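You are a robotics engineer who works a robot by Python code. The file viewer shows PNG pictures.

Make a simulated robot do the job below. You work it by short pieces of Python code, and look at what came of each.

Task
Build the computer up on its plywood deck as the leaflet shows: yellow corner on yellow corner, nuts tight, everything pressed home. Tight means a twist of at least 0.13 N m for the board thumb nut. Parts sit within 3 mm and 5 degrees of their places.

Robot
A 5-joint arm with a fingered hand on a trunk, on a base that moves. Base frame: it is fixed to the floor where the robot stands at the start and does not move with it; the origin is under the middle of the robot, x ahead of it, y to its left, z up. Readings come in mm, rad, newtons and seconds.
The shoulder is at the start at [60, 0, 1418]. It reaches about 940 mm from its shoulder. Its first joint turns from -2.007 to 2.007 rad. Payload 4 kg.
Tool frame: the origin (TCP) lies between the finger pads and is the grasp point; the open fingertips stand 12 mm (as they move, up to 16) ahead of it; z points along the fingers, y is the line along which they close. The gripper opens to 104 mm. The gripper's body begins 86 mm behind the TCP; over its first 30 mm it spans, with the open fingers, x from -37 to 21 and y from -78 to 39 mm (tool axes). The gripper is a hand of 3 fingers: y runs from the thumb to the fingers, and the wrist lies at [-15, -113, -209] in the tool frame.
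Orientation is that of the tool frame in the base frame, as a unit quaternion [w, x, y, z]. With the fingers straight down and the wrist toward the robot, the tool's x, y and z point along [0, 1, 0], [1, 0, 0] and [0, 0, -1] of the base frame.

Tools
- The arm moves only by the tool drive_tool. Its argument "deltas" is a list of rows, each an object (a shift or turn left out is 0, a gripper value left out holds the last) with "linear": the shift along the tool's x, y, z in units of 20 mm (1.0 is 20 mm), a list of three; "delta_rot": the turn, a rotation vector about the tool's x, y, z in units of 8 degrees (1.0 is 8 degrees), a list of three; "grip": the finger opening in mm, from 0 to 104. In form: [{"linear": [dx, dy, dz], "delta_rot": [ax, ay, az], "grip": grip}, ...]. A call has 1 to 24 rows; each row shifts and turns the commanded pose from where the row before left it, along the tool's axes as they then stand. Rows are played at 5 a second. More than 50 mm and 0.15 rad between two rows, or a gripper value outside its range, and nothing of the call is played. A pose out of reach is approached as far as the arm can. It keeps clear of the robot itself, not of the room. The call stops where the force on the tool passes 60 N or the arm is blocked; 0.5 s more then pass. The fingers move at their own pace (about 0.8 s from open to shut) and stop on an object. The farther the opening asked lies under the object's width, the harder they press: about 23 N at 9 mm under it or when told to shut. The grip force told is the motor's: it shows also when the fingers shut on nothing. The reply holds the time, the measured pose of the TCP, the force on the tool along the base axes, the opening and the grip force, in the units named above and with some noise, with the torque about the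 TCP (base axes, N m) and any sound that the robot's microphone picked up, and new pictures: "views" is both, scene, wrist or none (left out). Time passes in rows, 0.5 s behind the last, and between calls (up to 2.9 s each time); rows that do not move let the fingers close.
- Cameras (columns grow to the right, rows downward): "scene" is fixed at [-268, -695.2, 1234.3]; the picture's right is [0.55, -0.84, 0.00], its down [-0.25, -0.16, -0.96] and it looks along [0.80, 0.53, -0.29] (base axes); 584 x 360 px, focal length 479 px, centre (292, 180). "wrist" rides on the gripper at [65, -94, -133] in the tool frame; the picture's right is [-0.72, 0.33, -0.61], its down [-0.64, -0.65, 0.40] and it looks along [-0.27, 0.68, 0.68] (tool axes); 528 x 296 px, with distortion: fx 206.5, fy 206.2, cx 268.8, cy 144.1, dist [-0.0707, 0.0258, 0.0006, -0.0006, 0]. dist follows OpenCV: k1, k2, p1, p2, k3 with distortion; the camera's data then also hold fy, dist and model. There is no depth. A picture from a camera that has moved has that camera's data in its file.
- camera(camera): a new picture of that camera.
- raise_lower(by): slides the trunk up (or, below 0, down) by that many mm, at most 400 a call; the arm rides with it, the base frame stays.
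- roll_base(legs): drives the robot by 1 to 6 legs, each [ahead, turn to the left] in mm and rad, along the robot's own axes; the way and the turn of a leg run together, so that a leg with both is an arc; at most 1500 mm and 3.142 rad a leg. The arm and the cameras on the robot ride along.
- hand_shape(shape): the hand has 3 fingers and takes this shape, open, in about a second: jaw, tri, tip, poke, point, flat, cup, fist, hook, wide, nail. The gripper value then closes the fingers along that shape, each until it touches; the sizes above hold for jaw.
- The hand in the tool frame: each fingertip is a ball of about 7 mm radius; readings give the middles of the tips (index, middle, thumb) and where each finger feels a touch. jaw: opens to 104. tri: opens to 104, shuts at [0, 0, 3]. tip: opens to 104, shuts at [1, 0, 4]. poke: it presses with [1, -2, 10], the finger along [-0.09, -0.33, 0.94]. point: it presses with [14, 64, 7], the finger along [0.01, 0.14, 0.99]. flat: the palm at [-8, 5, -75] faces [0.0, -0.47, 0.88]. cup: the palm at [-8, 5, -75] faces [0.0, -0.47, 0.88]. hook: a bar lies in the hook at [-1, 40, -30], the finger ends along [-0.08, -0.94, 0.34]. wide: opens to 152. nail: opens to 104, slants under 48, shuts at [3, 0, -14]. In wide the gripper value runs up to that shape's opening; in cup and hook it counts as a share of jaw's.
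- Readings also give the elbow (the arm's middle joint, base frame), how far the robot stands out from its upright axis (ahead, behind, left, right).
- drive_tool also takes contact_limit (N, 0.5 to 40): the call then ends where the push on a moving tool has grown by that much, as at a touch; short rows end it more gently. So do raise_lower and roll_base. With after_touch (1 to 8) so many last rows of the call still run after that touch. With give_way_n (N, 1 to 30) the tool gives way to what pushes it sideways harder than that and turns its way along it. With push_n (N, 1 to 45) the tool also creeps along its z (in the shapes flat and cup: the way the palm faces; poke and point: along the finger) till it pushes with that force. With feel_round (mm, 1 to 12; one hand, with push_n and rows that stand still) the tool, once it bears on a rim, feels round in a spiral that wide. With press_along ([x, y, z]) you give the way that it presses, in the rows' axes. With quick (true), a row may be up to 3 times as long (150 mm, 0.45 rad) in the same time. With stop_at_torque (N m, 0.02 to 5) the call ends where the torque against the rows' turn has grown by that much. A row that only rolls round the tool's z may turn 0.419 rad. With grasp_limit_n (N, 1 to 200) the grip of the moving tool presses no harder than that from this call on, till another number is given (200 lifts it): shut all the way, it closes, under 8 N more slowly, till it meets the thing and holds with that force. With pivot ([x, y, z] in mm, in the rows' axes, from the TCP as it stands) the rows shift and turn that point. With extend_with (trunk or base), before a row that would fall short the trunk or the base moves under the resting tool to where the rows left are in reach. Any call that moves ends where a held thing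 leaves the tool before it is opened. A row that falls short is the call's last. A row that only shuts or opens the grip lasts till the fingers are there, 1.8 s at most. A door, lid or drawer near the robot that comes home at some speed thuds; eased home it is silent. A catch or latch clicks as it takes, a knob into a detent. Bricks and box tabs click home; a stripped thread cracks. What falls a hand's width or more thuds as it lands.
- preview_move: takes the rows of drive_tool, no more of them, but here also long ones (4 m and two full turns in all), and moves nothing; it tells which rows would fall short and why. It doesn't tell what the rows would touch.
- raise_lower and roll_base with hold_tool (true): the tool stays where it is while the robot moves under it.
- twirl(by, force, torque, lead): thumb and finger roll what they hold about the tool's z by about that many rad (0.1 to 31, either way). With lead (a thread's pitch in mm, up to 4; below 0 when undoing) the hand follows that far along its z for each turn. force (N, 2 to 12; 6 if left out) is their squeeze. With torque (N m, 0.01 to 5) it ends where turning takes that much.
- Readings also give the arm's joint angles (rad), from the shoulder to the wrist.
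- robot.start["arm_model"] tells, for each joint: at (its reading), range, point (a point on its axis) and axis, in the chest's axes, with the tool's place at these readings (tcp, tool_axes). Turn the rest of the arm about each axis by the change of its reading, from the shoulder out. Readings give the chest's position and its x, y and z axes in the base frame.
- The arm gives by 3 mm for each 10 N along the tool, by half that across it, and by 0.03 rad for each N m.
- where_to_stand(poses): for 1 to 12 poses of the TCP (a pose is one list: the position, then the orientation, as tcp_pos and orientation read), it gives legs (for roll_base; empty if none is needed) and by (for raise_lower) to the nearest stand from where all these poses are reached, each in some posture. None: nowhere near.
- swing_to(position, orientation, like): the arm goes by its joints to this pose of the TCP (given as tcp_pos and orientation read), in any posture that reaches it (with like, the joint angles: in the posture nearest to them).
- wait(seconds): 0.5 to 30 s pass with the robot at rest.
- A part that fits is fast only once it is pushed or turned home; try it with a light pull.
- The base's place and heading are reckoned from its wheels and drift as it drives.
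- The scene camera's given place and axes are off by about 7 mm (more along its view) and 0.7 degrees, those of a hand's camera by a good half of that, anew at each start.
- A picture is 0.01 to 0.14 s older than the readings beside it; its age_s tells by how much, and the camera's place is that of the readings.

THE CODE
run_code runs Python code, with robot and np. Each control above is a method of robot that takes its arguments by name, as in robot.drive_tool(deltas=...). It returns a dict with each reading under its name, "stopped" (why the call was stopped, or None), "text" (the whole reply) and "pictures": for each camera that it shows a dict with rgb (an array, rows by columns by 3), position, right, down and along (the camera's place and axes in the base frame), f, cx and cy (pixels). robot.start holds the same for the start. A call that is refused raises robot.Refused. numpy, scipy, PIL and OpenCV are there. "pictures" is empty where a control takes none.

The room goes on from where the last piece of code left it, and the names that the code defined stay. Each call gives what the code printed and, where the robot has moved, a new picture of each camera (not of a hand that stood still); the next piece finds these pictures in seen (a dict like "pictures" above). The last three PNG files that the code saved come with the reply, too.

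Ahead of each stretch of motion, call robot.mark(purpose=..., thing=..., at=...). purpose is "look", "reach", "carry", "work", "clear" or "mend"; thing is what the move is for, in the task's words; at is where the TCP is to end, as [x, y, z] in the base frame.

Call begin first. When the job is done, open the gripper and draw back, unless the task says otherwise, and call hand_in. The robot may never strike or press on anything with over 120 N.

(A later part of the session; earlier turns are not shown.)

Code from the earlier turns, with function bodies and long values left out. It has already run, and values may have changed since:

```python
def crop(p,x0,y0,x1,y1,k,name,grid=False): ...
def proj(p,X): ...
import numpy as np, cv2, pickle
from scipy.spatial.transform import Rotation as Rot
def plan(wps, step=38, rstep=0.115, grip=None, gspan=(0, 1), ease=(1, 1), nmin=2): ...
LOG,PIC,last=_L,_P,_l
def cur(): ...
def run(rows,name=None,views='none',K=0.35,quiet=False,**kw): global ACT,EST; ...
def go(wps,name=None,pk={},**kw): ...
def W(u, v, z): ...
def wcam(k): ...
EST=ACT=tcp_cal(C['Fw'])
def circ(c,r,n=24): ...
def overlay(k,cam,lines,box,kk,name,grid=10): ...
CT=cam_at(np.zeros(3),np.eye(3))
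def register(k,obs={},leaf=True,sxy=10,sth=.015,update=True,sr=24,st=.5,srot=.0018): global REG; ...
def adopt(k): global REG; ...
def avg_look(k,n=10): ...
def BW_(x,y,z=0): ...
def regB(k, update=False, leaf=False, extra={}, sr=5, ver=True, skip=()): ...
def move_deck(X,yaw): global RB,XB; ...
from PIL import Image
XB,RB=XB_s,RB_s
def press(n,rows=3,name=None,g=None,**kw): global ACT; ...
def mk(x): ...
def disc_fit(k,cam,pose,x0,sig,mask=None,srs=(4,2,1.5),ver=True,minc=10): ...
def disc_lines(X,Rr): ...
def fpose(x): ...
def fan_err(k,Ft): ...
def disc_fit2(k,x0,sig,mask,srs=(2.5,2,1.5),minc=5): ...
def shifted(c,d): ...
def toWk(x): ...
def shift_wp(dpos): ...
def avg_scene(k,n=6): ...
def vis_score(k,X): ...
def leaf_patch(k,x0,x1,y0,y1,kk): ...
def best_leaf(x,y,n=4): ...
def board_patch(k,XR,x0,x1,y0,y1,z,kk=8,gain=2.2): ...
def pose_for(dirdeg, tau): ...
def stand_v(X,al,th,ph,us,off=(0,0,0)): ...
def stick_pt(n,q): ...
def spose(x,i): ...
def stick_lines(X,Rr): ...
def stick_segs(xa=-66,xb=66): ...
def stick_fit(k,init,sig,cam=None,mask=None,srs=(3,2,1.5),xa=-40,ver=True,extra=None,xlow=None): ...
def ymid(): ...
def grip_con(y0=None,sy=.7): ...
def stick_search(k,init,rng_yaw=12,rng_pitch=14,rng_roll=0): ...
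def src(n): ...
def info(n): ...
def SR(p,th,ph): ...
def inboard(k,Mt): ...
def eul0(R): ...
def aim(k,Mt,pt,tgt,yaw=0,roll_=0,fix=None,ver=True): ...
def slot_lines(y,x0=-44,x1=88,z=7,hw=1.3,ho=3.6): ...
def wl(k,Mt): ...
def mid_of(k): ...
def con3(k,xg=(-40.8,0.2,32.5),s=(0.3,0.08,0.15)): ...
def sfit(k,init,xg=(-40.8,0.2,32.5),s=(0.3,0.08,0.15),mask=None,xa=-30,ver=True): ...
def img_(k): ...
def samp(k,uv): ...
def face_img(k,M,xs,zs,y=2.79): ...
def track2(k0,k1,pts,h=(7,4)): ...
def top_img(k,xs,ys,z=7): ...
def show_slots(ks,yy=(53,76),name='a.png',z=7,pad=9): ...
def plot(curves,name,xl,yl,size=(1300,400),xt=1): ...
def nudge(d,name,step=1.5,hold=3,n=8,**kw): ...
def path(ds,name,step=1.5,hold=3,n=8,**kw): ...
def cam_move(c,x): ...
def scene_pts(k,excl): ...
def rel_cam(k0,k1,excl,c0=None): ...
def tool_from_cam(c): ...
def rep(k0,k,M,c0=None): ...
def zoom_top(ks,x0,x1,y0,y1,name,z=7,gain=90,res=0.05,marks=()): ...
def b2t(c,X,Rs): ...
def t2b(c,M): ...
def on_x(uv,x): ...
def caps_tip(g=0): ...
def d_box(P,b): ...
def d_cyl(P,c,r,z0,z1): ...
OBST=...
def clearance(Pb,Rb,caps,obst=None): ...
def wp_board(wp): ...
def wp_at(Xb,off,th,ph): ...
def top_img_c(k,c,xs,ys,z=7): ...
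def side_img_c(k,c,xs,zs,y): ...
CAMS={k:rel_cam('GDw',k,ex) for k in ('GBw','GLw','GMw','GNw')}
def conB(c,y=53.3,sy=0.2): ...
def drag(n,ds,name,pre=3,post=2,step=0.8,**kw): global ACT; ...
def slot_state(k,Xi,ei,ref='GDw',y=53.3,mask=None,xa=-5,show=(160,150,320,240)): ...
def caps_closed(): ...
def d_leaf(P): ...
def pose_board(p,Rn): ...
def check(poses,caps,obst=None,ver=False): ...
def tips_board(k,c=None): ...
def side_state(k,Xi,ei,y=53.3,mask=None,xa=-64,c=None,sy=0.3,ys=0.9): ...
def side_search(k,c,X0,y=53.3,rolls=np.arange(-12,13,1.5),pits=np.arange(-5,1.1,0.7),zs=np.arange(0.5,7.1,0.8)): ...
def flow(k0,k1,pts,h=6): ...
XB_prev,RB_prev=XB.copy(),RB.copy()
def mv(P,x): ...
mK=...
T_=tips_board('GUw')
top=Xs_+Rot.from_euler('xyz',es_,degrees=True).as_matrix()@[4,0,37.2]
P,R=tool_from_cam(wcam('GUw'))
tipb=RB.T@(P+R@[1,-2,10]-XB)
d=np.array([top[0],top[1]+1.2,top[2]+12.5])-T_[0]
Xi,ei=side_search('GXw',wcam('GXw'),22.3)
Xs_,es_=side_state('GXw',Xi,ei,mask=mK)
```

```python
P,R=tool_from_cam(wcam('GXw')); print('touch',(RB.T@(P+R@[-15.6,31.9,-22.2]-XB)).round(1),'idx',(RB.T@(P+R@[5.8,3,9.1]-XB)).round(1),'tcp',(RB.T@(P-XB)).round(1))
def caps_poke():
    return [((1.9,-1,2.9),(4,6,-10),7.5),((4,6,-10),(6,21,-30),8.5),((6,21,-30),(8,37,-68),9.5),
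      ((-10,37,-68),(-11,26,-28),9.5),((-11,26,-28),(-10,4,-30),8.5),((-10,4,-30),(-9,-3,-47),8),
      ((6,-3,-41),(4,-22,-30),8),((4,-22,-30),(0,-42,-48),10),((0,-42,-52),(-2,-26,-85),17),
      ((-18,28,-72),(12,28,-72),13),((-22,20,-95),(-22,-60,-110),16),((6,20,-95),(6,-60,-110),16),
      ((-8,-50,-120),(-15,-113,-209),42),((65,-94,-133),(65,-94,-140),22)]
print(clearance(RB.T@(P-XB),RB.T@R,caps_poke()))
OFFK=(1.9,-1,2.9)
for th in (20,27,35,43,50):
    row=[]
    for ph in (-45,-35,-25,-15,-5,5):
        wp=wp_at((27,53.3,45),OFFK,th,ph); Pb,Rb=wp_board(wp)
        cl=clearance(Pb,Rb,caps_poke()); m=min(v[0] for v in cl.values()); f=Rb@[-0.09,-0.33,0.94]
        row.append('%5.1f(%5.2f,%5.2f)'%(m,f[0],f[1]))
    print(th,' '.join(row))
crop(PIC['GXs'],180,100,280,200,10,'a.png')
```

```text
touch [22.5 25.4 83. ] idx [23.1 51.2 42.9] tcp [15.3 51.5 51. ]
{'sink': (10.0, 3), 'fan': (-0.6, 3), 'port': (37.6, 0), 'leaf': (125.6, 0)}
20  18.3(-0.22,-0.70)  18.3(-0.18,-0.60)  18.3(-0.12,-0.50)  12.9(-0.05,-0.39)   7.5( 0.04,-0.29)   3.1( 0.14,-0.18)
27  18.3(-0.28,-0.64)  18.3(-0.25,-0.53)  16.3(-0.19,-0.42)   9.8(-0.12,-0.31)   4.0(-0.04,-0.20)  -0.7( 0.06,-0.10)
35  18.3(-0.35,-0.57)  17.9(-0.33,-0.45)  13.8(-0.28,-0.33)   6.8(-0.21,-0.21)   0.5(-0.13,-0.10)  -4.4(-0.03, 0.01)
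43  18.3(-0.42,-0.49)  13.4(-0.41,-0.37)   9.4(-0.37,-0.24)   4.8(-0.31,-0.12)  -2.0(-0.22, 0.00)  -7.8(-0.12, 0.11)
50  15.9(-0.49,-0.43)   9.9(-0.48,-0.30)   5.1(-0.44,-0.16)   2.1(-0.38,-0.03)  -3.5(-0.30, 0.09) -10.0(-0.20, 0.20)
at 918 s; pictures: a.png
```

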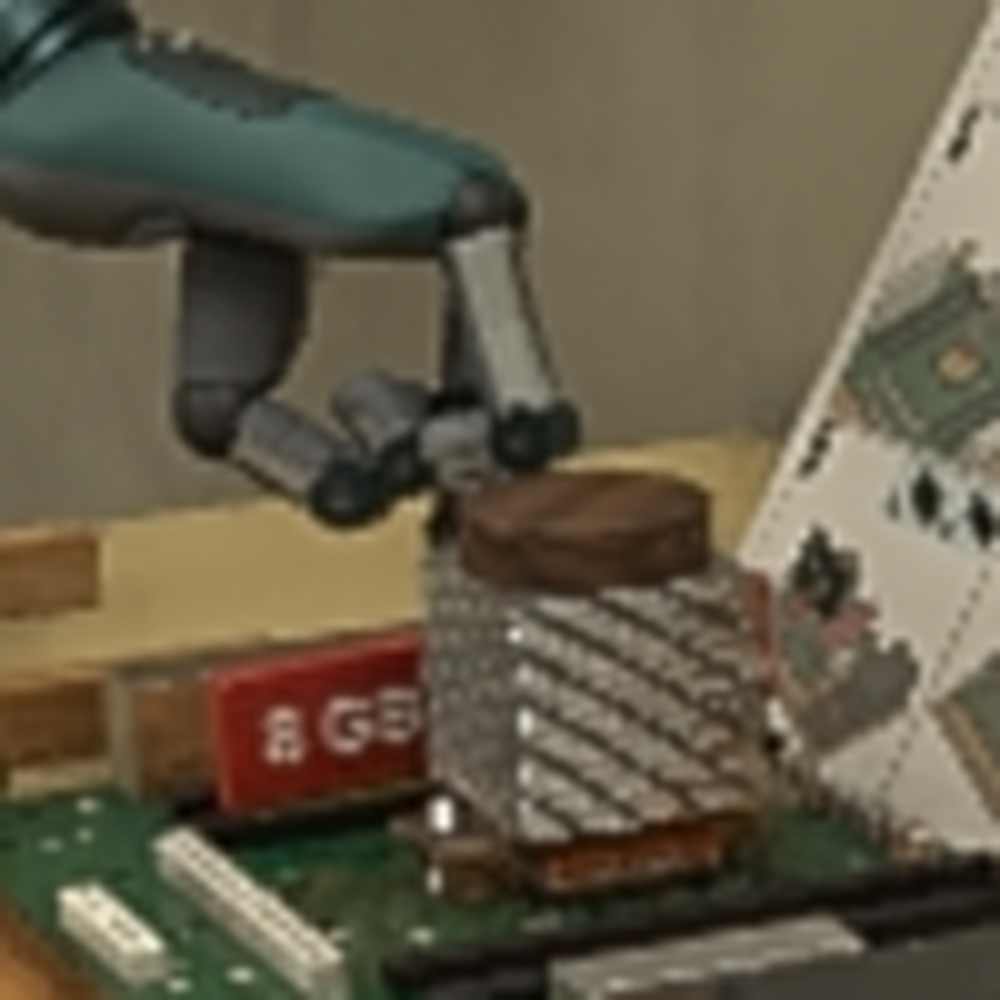

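```python
print('est',pose_board(*cur()[:2])[0])
wps=[shift_wp((1,0.5,7)),wp_at((23,54.3,54.5),OFFK,33,-15)]
rows,poses=plan(wps,step=5,rstep=0.08); check(poses,caps_poke())
run(rows,'GY'); avg_look('GYw',6); regB('GYw',update=False,leaf=True)
Xs_,es_=side_state('GYw',Xs_,es_,mask=mK)
```

```text
est [14.86  52.214 51.65 ]
clearance {'sink': (12.6, 3, 0), 'fan': (1.4, 3, 0), 'port': (38.2, 0, 0), 'leaf': (123.2, 0, 5)}
t 919.4 az,th,ph [-49.4  33.3 -14.7] F [ 0.3  0.7 -0.5] M [-0.017  0.015  0.   ] gap 0.0 gf 0.2 
   | stops so far: 3
   rows 6 est [472.2 198.4 951.5] meas-cmd [ 0.4 -0.3 -3. ] [ 0.38  0.02 -0.06] tips [[1.6, -0.7, 3.0], [-9.2, -3.4, -47.2], [6.0, -2.8, -41.3]]
regB 5 of 6 reg GYw leaf 51 drift [0.2 0.2] -0.02 extra [-1.16  0.43  0.34] [ 0.8  3.8 -0.3] rms 0.09    tcp [472.3 197.1 951.5] shoulder [  10.6  729.  1358.5] H -89.9
GYw stick [-0.18  0.21 -0.17 -0.33 -0.07  0.03] [(0, 78, -0.05, 0.12), (1, 86, 0.07, 0.22), (2, 93, 0.01, 0.1), (3, 14, 0.12, 0.23), (4, 2, -0.04, 0.04)]
stick [21.96 53.22  6.51] [ 0.  -2.7 -0.2] front [-43.97  53.49   3.4 ] rear [87.88 52.96  9.62] tips [[23.4, 53.1, 51.6], [18.8, 73.5, 91.0]]
at 919 s; pictures: scene, wrist, a.png, b.png
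```

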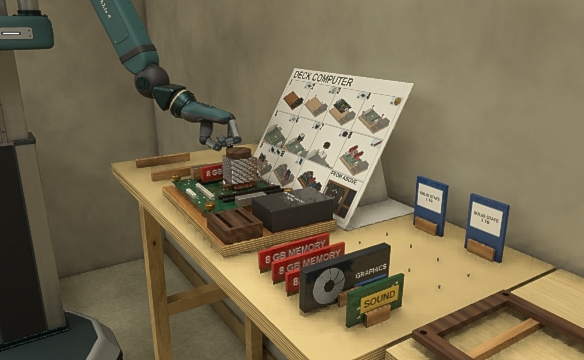

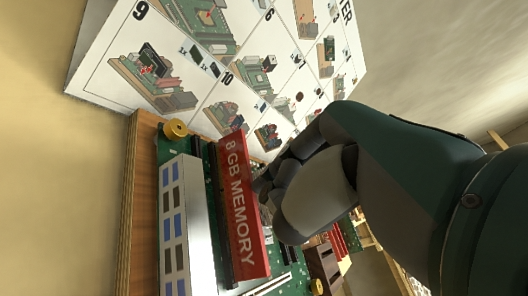

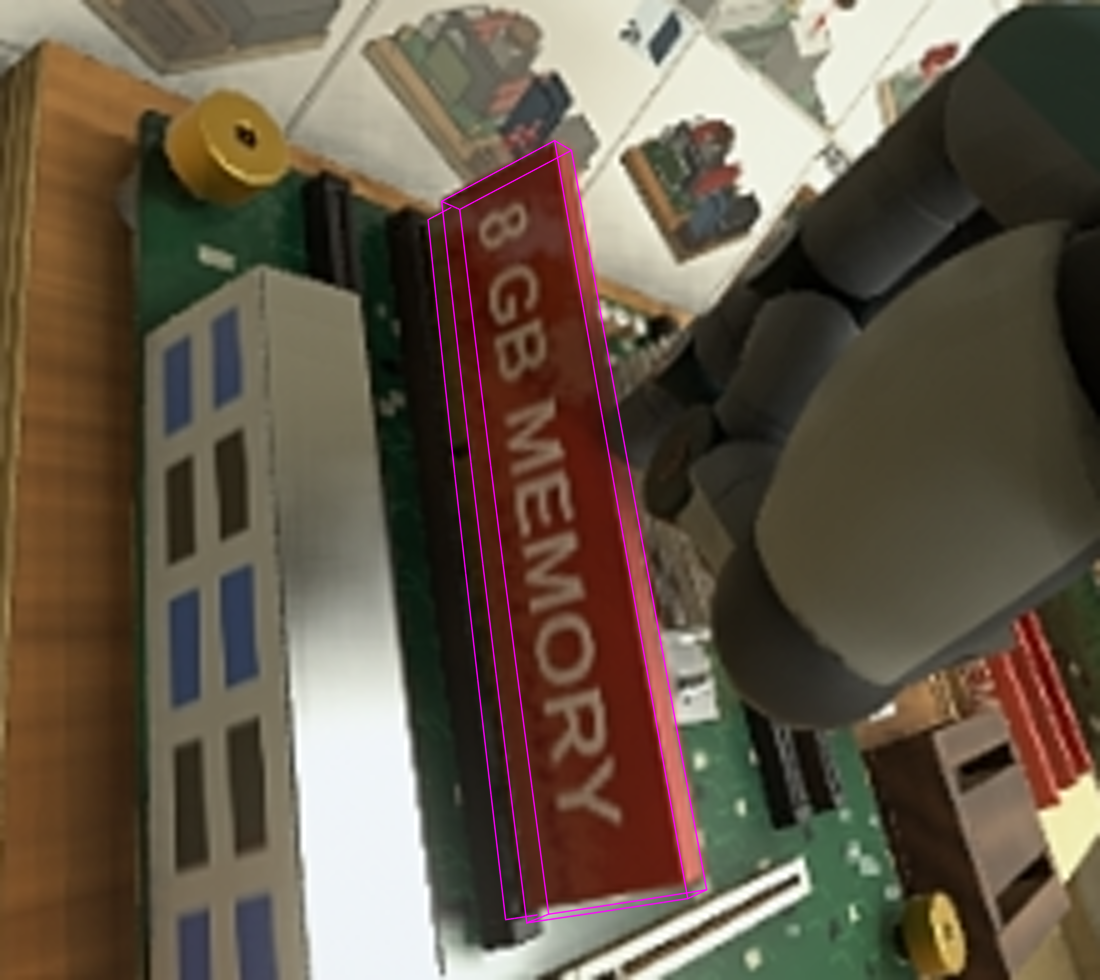

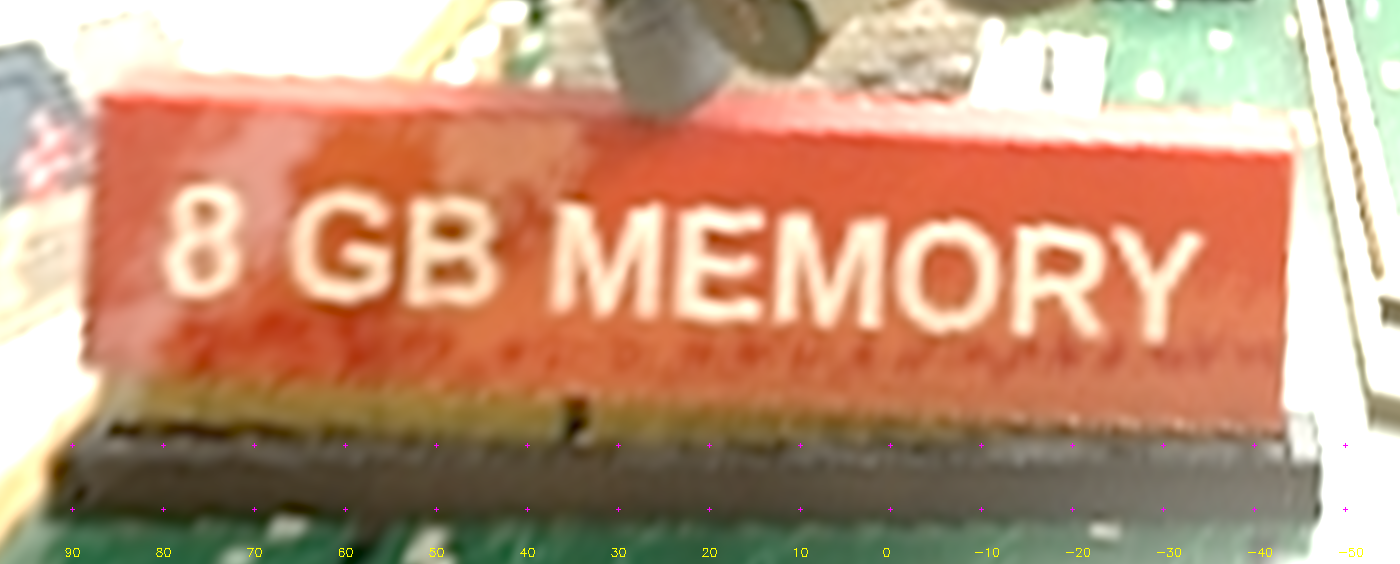

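```python
def heard(): return [l for l in last['text'].split('\n') if 'heard' in l or 'mean' in l]
drag(13,[(0,2.5,0)],'GZ',pre=0,post=3,step=1.25); print(heard())
regB('GZw',update=False,leaf=True); Xi,ei=side_search('GZw',wcam('GZw'),22.3); Xs_,es_=side_state('GZw',Xi,ei,mask=mK)
if abs(es_[0])<4 and Xs_[2]>4:
    drag(25,[(0,2.5+0.7*es_[0],0)],'HA',pre=0,post=5,step=1.5); print(heard())
    regB('HAw',update=False,leaf=True); Xi,ei=side_search('HAw',wcam('HAw'),22.3); Xs_,es_=side_state('HAw',Xi,ei,mask=mK)
```

```text
t 921.1 az,th,ph [-49.3  32.8 -14.6] F [-1.4  0.3 11.4] M [-0.021 -0.052  0.   ] gap 0.0 gf 0.0 
   | mean force: [-3.01, 1.59, 13.78]
   | touch: [[5.3, 3.9, 10.5], -, -]
   | stops so far: 3
   tips [[1.8, 0.4, 3.3], [-9.2, -3.4, -47.2], [6.0, -2.8, -41.3]]
['mean force: [-3.01, 1.59, 13.78]']
regB 4 of 5 reg GZw leaf 49 drift [0. 0.] -0.0 extra [-0.49  0.24  0.19] [-0.5 -1.5  0.3] rms 0.1    tcp [472.3 199.3 947.5] shoulder [   8.5  730.5 1358.3] H -89.91
search (np.float64(129.98541295098713), array([22.3  , 53.143,  6.9  ]), (np.float64(-3.0), np.float64(-2.1999999999999993), 0))
GZw stick [-0.43 -0.96 -0.61  2.07 -0.26 -0.11] [(0, 60, -0.03, 0.11), (1, 82, 0.06, 0.16), (2, 93, 0.01, 0.09), (3, 14, 0.12, 0.26), (4, 2, -0.09, 0.06)]
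stick [22.03 53.21  6.48] [-0.9 -2.5 -0.1] front [-43.91  53.33   3.64] rear [87.97 53.09  9.33] tips [[24.4, 54.0, 49.3], [18.4, 75.2, 88.4]]
t 923.1 az,th,ph [-49.4  32.1 -14.6] F [-5.2 -3.1 24.8] M [-0.129 -0.207 -0.06 ] gap 0.0 gf 0.0 
   | mean force: [-6.32, 1.54, 24.88]
   | touch: [[4.1, 7.0, 11.2], -, -]
   | stops so far: 3
   tips [[2.1, 2.8, 4.1], [-9.2, -3.4, -47.2], [6.0, -2.8, -41.3]]
['mean force: [-6.32, 1.54, 24.88]']
regB 5 of 6 reg HAw leaf 49 drift [-0.  -0.1] 0.01 extra [-0.26  0.13  0.1 ] [-0.7 -1.1 -0.5] rms 0.12    tcp [470.9 199.1 947.1] shoulder [   6.1  731.1 1359.1] H -89.9
search (np.float64(117.92305485253246), array([22.3  , 53.457,  6.9  ]), (np.float64(3.0), np.float64(-0.7999999999999989), 0))
HAw stick [-0.75  0.11  0.38 -0.32 -0.    0.  ] [(0, 53, 0.02, 0.1), (1, 62, 0.02, 0.14), (2, 92, -0.03, 0.08), (3, 15, 0.1, 0.28), (4, 2, -0.21, 0.01)]
stick [21.54 53.37  7.27] [ 2.7 -0.8  0. ] front [-44.45  53.37   6.34] rear [87.54 53.37  8.19] tips [[25.1, 52.5, 49.1], [16.7, 75.3, 88.0]]
at 923 s; pictures: scene, wrist, a.png, b.png
```

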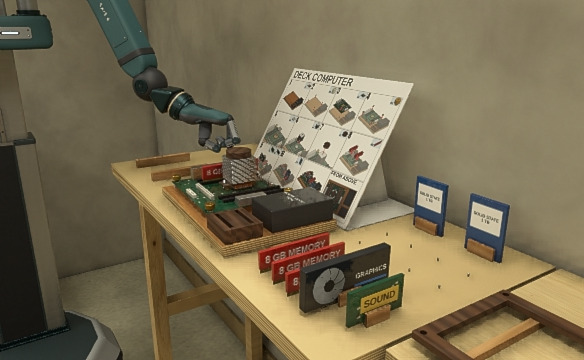

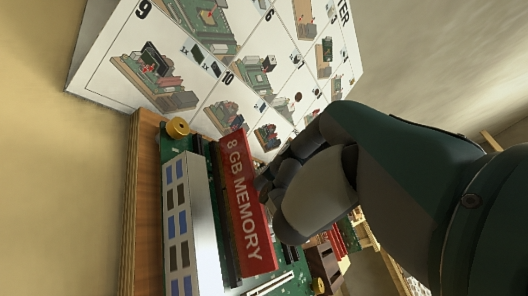

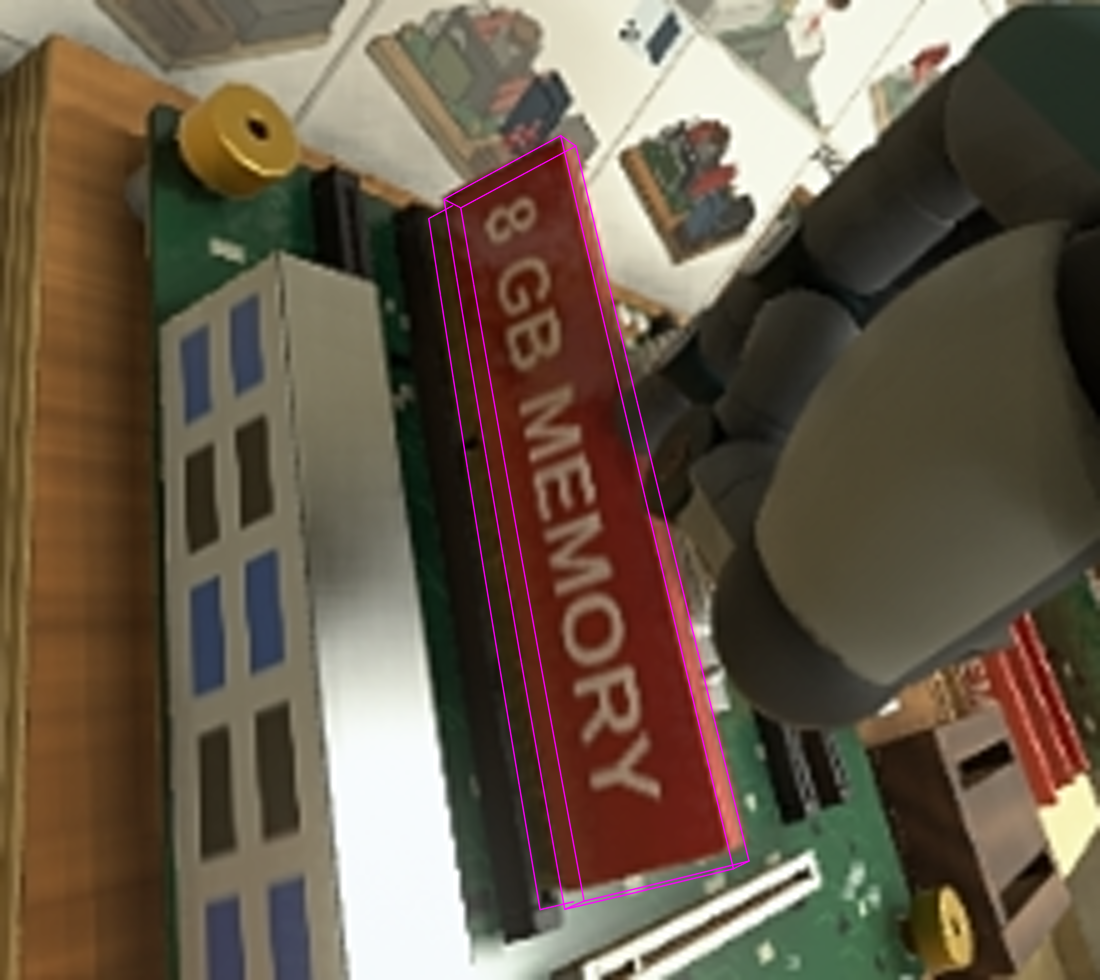

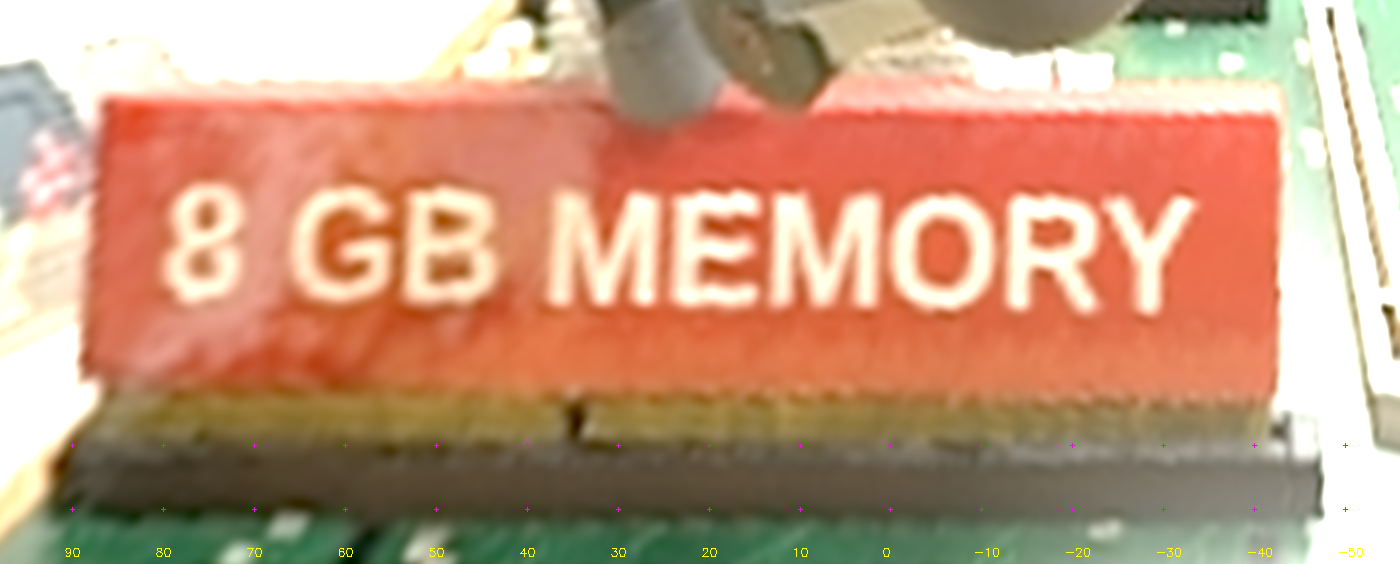

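```python
avg_look('HAw',24)
out=[]
for k in ('GRw','GSw','GUw','GWw','GYw','GZw','HAw'):
    row=[]
    for x0,x1 in ((78,96),(26,44),(-52,-34)):
        xs=np.arange(x1,x0,-0.04); zs=np.arange(15,2,-0.08)
        I=np.clip(255*(np.clip(side_img_c(k,wcam(k) if k not in('GRw','GSw') else dict(CAMS[k]),xs,zs,54.2) if k not in ('GRw','GSw') else samp(k,proj(CAMS[k],XB_prev+np.stack(np.broadcast_arrays(xs[None,:],54.2,zs[:,None]),-1).reshape(-1,3)@RB_prev.T).reshape(len(zs),len(xs),2)),0,255)/(80 if x0>0 else 200))**0.8,0,255).astype(np.uint8).copy()
        for x in range(x0+2,x1,2):
            cv2.line(I,(int((x1-x)/0.04),150),(int((x1-x)/0.04),160),(255,0,255),1); cv2.putText(I,str(x),(int((x1-x)/0.04)-8,146),0,0.35,(255,255,0))
        cv2.putText(I,k,(4,14),0,0.5,(0,0,255)); row.append(I)
    out.append(np.hstack(row))
Image.fromarray(np.vstack(out)).save('a.png')
```

```text
at 923 s; pictures: a.png
```

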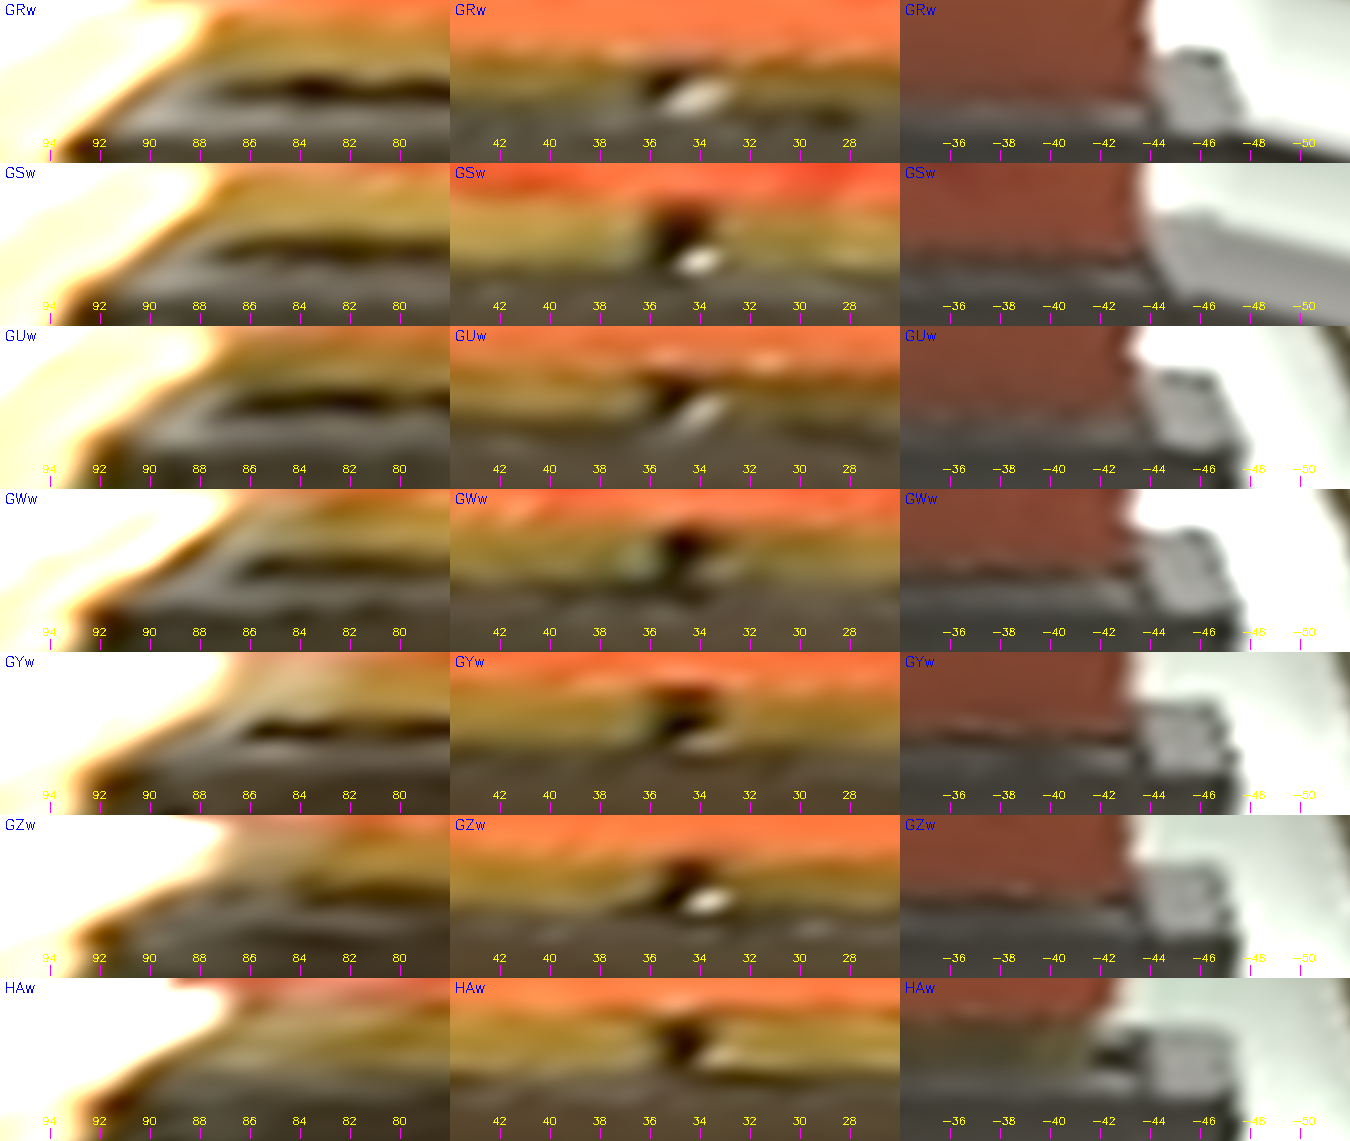

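```python
robot.mark(purpose='mend',thing='memory stick',at=[float(x) for x in W(*BW_(0,53.3,50))])
drag(8,[(-3,-2.6,0),(-20,0,0)],'HB',pre=0,post=2,step=2.2); print(heard())
regB('HBw',update=False,leaf=True); Xi,ei=side_search('HBw',wcam('HBw'),22.3); Xs_,es_=side_state('HBw',Xi,ei,mask=mK)
```

```text
t 925.9 az,th,ph [-50.5  32.9 -15.5] F [ 1.5 -0.1  7.8] M [-0.041 -0.083  0.03 ] gap 0.0 gf 0.1 
   | touch: [[4.9, 3.8, 11.1], -, -]
   | out of reach, approached as far as the arm can: row 12 (row 12: the arm can't take that pose from this posture; short by 1.0 mm and 0.0 rad)
   | stops so far: 3
   tips [[2.0, 0.2, 4.0], [-9.2, -3.4, -47.2], [6.0, -2.8, -41.3]]
[]
regB 7 of 7 reg HBw leaf 52 drift [0. 0.] -0.0 extra [ 0.13 -0.06 -0.05] [-0.9 -1.  -1. ] rms 0.09    tcp [451.5 200.8 947.1] shoulder [  10.   730.  1357.3] H -89.9
search (np.float64(118.22780893876147), array([22.3  , 53.143,  6.9  ]), (np.float64(-3.0), np.float64(-2.1999999999999993), 0))
HBw stick [-0.27 -0.34 -0.52  0.94 -0.14 -0.19] [(0, 59, -0.01, 0.11), (1, 79, 0.04, 0.17), (2, 85, 0.01, 0.1), (3, 14, -0.05, 0.23), (4, 2, -0.15, 0.03)]
stick [22.12 53.16  6.48] [-2.1 -2.3 -0.2] front [-43.82  53.37   3.78] rear [88.07 52.95  9.18] tips [[3.6, 54.6, 48.7], [-1.8, 76.2, 88.5]]
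at 926 s; pictures: scene, wrist, a.png, b.png
```

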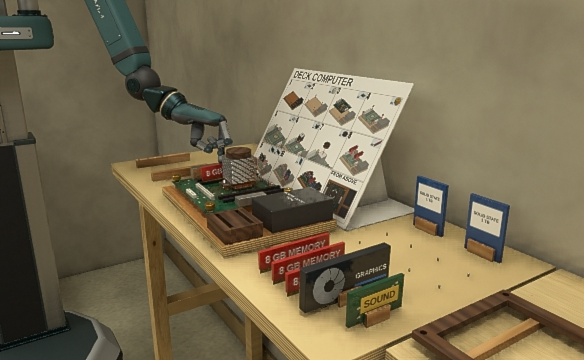

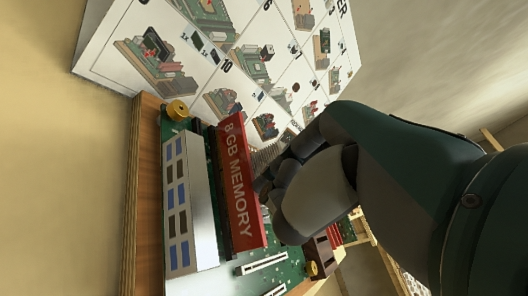

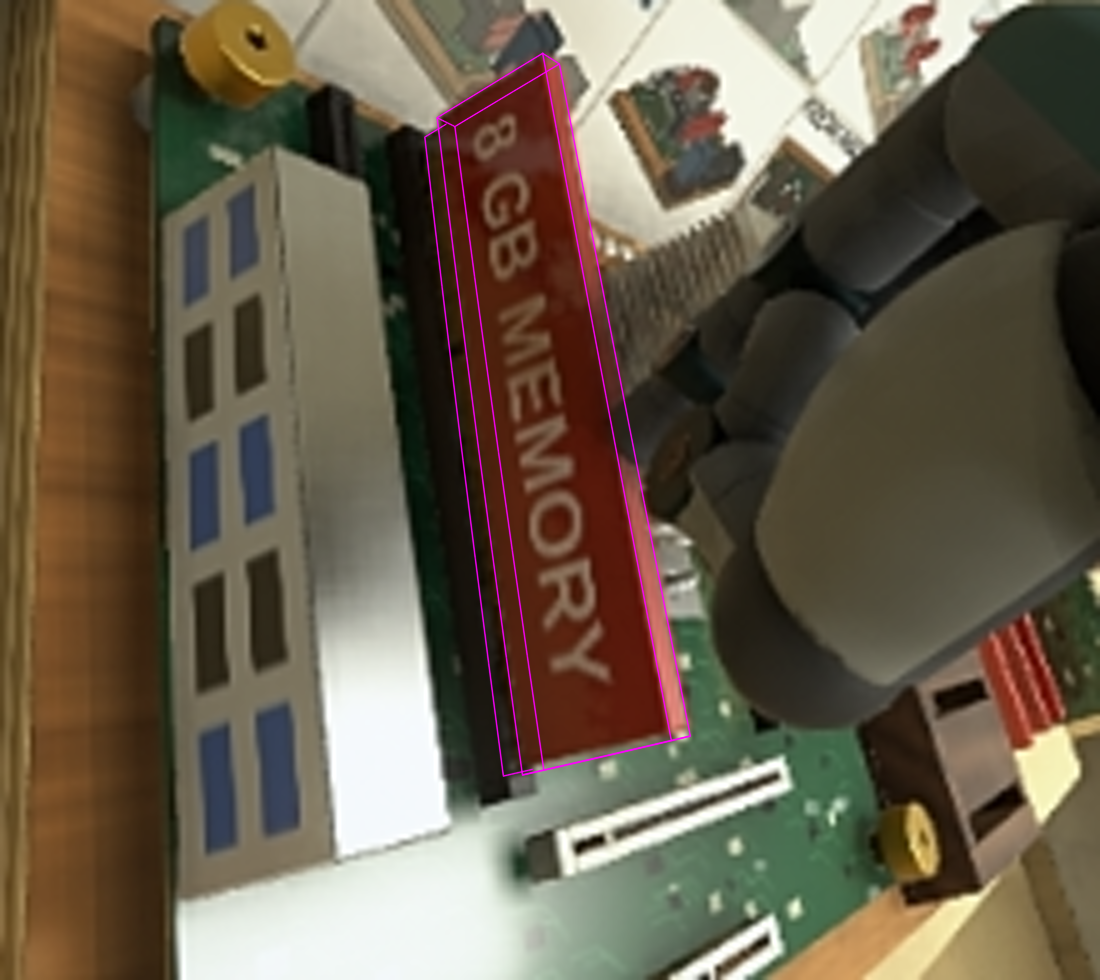

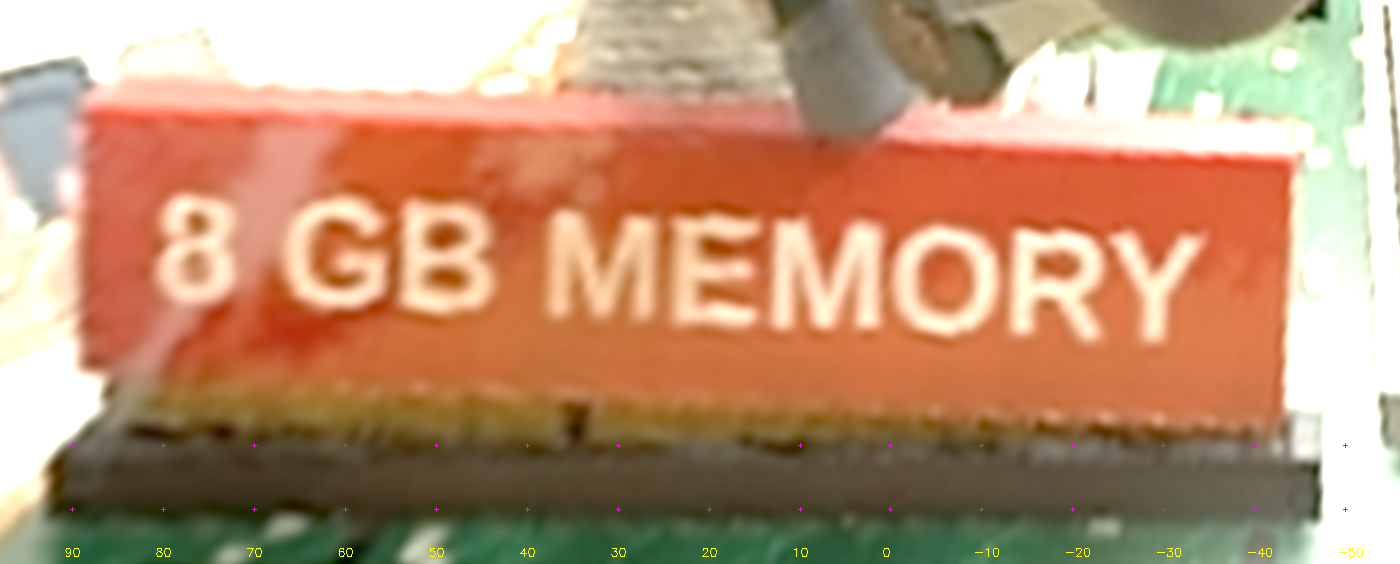

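```python
regB('HBw',update=True,leaf=True,ver=False); adopt('HBw'); ACT=EST
OB2=dict(OBST); OB2['stick']=lambda P:d_box(P,(-45,88,50.4,56.2,0,46.5))
robot.mark(purpose='mend',thing='memory stick',at=[float(x) for x in W(*BW_(96,53.3,40))])
wps=[shift_wp((1,-0.5,11)),wp_at((50,54,63),OFFK,33,-18),wp_at((92,54,61),OFFK,33,-21),wp_at((100,53.8,50),OFFK,33,-22),wp_at((98,53.8,39),OFFK,33,-22)]
rows,poses=plan(wps,step=16,rstep=0.08); check(poses[2:],caps_poke(),OB2)
run(rows,'HC'); avg_look('HCw',6); regB('HCw',update=False,leaf=True)
print(tips_board('HCw').round(1))
overlay('HCw',CT,stick_lines(*b2t(wcam('HCw'),Xs_,Rot.from_euler('xyz',es_,degrees=True).as_matrix())),(130,100,350,296),5,'a.png',grid=0)
```

```text
tcp [451.6 200.8 947.4] dz 0.3
clearance {'sink': (19.1, 0, 1), 'fan': (18.4, 3, 0), 'port': (32.9, 8, 7), 'leaf': (50.6, 0, 7), 'stick': (2.5, 0, 7)}
t 928.5 az,th,ph [-44.8  33.3 -21.9] F [ 0.8 -0.4  0.5] M [-0.008  0.018  0.01 ] gap 0.0 gf 0.1 
   | stops so far: 3
   rows 10 est [547.2 194.8 935.8] meas-cmd [-0.5  0.4 -3.7] [ 0.36  0.23 -0.  ] tips [[2.4, 1.2, 3.0], [-9.2, -3.4, -47.2], [6.0, -2.8, -41.3]]
regB few 2
Traceback (most recent call last):
  File "code358", line 6, in <module>
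    run(rows,'HC'); avg_look('HCw',6); regB('HCw',update=False,leaf=True)
                                       ~~~~^^^^^^^^^^^^^^^^^^^^^^^^^^^^^^
  File "code143", line 23, in regB
    if ver: print('regB',len(good),'of',len(obs),buf.getvalue().split('[[')[0].strip(),buf.getvalue().split('\n')[1])
                             ^^^^
UnboundLocalError: cannot access local variable 'good' where it is not associated with a value
at 929 s; pictures: scene, wrist
```

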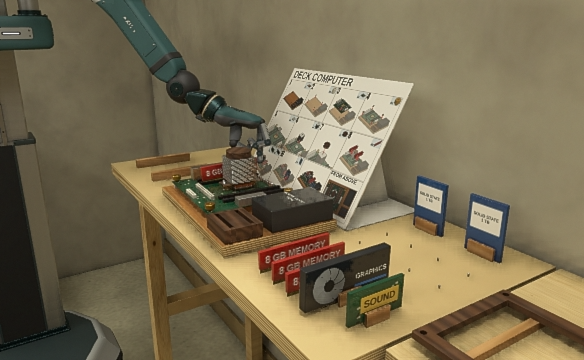

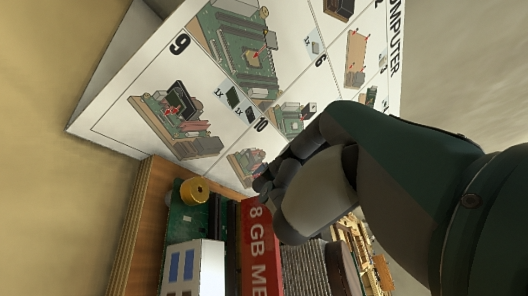

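```python
register('HCw',update=True); adopt('HCw'); ACT=EST
print(tips_board('HCw').round(1))
c=wcam('HCw')
overlay('HCw',c,stick_lines(XB+RB@Xs_,RB@Rot.from_euler('xyz',es_,degrees=True).as_matrix())+slot_lines(53.25,-44,88)+slot_lines(76.25,-44,88)+[circ(BW_(85,104,14.4),9.5)],(160,150,320,296),7,'a.png',grid=0)
crop(PIC['HCw'],160,150,320,296,7,'b.png')
```

```text
reg HCw leaf 27 drift [-0.6 -1.2] 0.18 extra [-1.89  0.2   0.19] [1.  5.6 0.3] rms 0.1 []
   tcp [545.9 194.3 935.8] shoulder [   9.7  728.9 1356.9] H -89.94
tcp [546.  195.4 933.1] dz -2.7
[[98.8 54.  35.4]
 [83.5 66.7 83.2]
 [91.9 76.6 73.3]]
at 929 s; pictures: a.png, b.png
```

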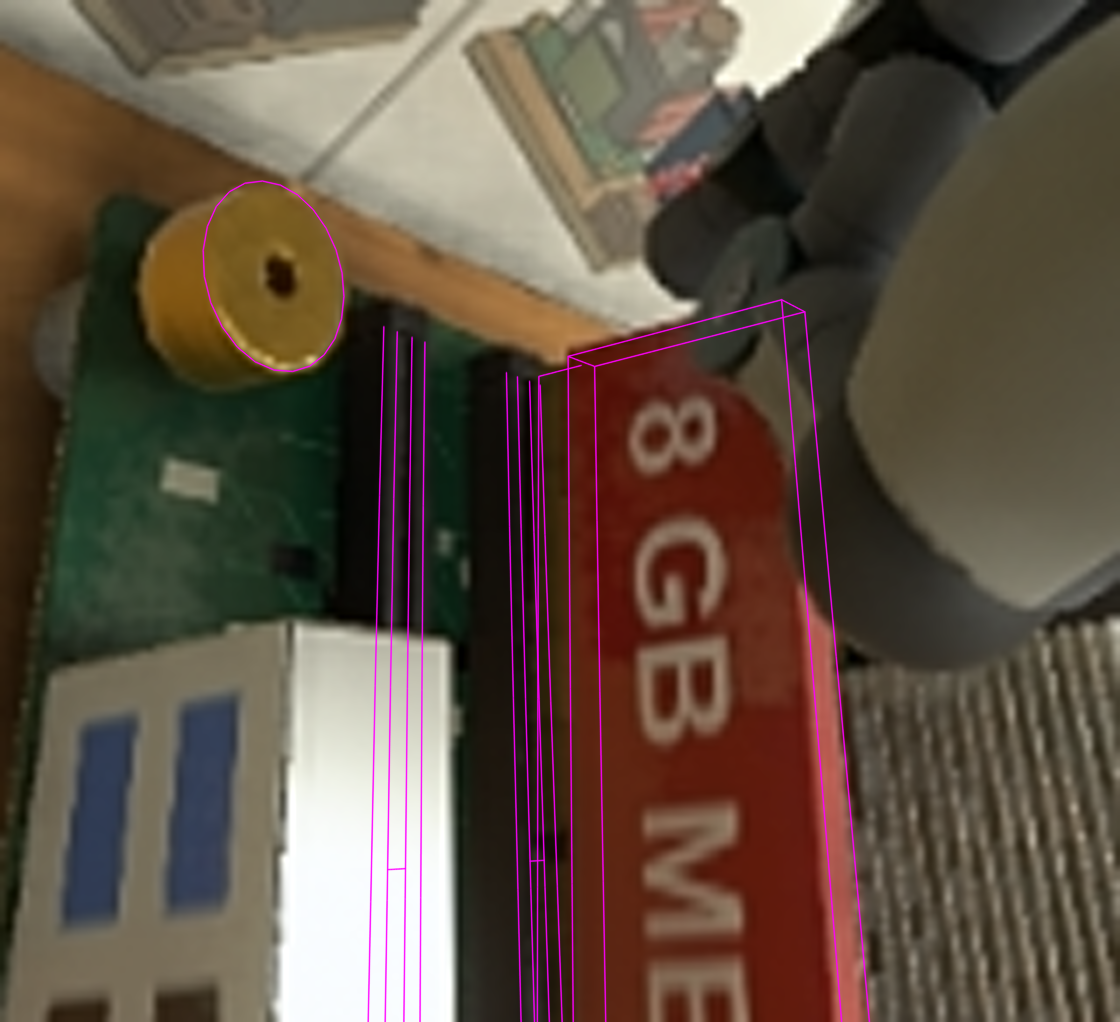

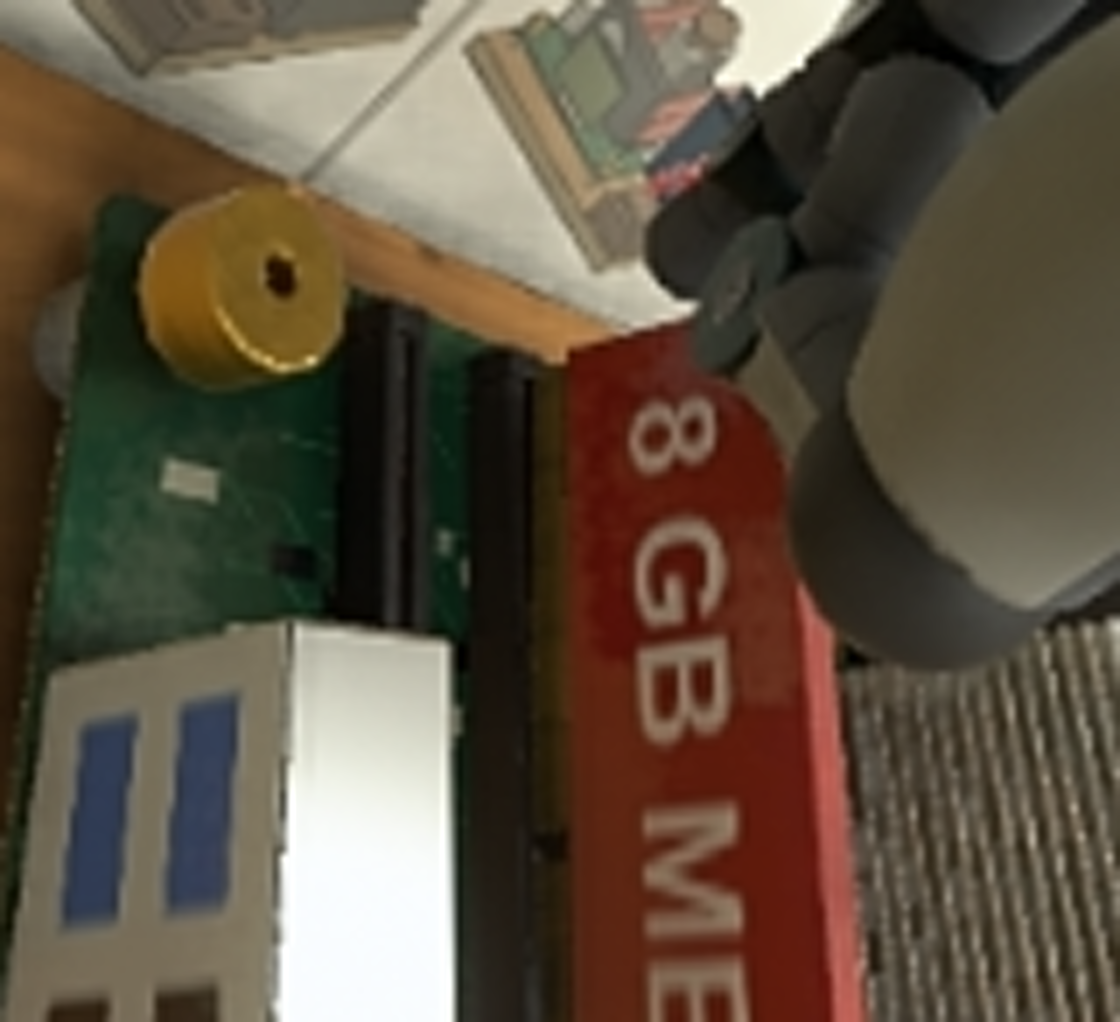

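```python
rows1,_=plan([shift_wp((-4,0,0))],step=2.5)
run(rows1,None,quiet=True)
path([(-6,0,0)],'HD',step=0.8,hold=2,contact_limit=4.5)
def notch_view(ks,name='a.png'):
    out=[]
    for k in ks:
        xs=np.arange(96,14,-0.06); zs=np.arange(32,2,-0.08)
        I=np.clip(255*(np.clip(side_img_c(k,CAMS[k],xs,zs,54.2),0,255)/80)**0.8,0,255).astype(np.uint8).copy()
        for x in range(16,96,2):
            cv2.line(I,(int((96-x)/0.06),365),(int((96-x)/0.06),375),(255,0,255),1); cv2.putText(I,str(x),(int((96-x)/0.06)-8,360),0,0.35,(255,255,0))
        out.append(I)
    Image.fromarray(np.vstack(out)).save(name)
CAMS['HCw']=wcam('HCw'); register('HDw',update=False); CAMS['HDw']=wcam('HDw')
print(tips_board('HDw').round(1)); notch_view(['HCw','HDw'])
```

```text
t 932.0 az,th,ph [-45.3  33.2 -21.4] F [ 4.7 -0.7  2.8] M [-0.005 -0.013 -0.04 ] gap 0.0 gf 0.1 STOP
   | touch: [[0.4, -3.9, 2.3], -, -]
   | stops so far: 3
   | stopped in row 9: the force on the tool changed by as much as was asked; the commanded pose now lies on the row's line, as far along as the tool got
   rows 10 est [538.9 195.7 935.9] meas-cmd [ 2.7 -0.3  1.1] [ 0.41 -0.29 -0.12] tips [[2.5, -0.5, 3.0], [-9.2, -3.4, -47.2], [6.0, -2.8, -41.3]]
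reg HDw leaf 31 drift [-0.5  1.4] -0.06 extra [-0.93  0.19  0.19] [ 0.1 -0.   0.5] rms 0.09 []
   tcp [540.  194.9 935.9] shoulder [   9.1  729.3 1359.5] H -89.9
[[91.5 54.2 36.8]
 [77.4 66.1 85. ]
 [85.9 75.9 75.2]]
at 932 s; pictures: scene, wrist, a.png
```

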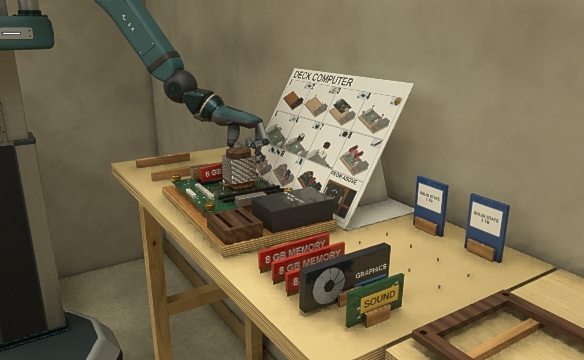

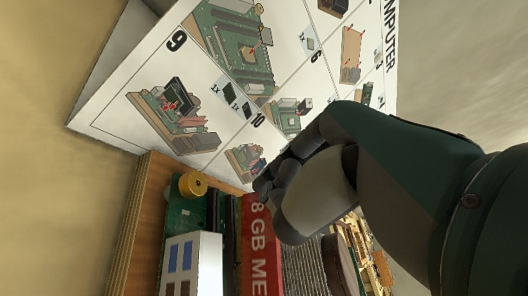

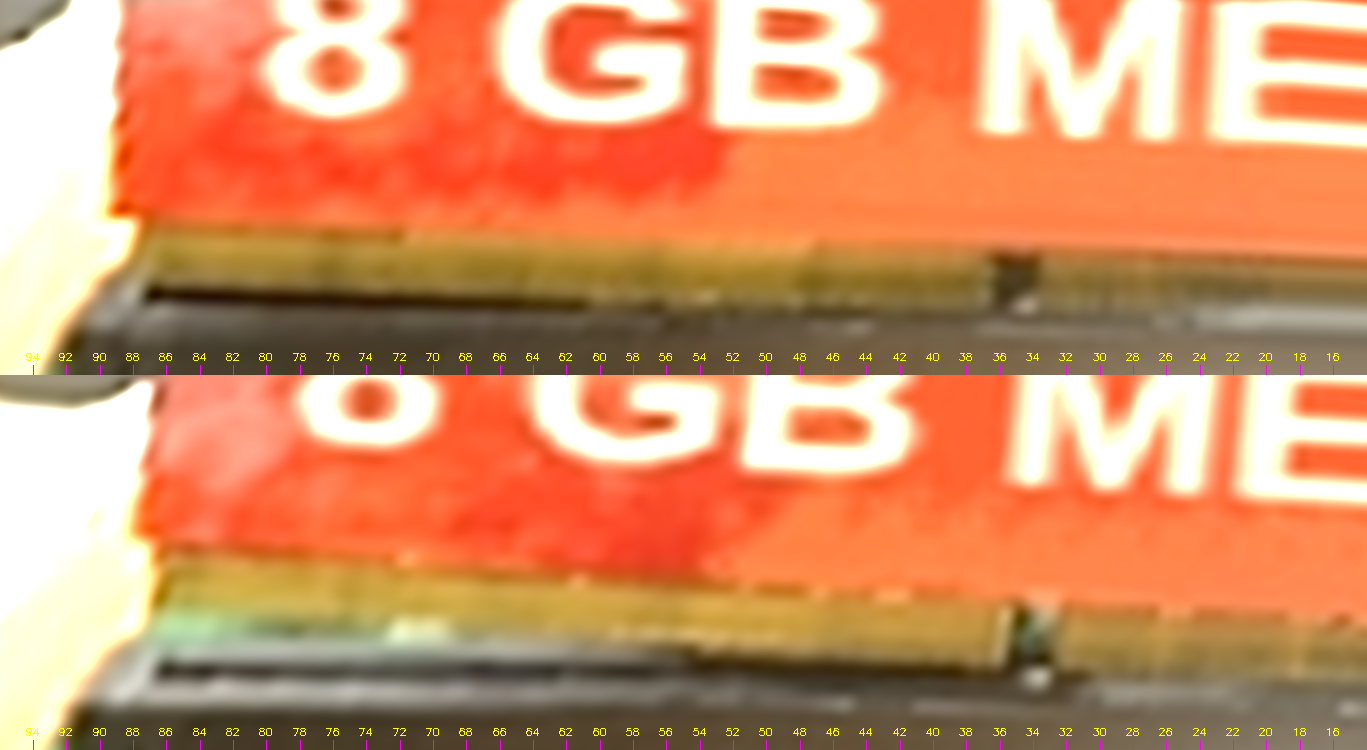

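```python
path([(6,0,0)],'HE',step=2,hold=0)
register('HEw',update=False); CAMS['HEw']=wcam('HEw')
print(tips_board('HEw').round(1)); notch_view(['HCw','HDw','HEw'])
```

```text
t 933.1 az,th,ph [-45.1  33.4 -21.2] F [ 1.3 -0.2  0.9] M [-0.012  0.028 -0.01 ] gap 0.0 gf 0.2 
   | touch: [[-0.1, -7.9, 1.6], -, -]
   | stops so far: 3
   rows 3 est [543.9 195.4 935.4] meas-cmd [-2.7 -0.2 -1.6] [ 0.13 -0.06 -0.19] tips [[2.4, -3.2, 1.8], [-9.2, -3.4, -47.2], [6.0, -2.8, -41.3]]
reg HEw leaf 29 drift [-0.5 -0.4] 0.12 extra [-1.14  0.2   0.19] [ 0.1  0.6 -0.6] rms 0.07 []
   tcp [543.2 194.7 935.4] shoulder [   8.7  729.2 1359.5] H -89.92
[[92.2 55.8 36.2]
 [80.6 66.1 84.1]
 [89.2 76.  74.3]]
at 933 s; pictures: scene, wrist, a.png
```

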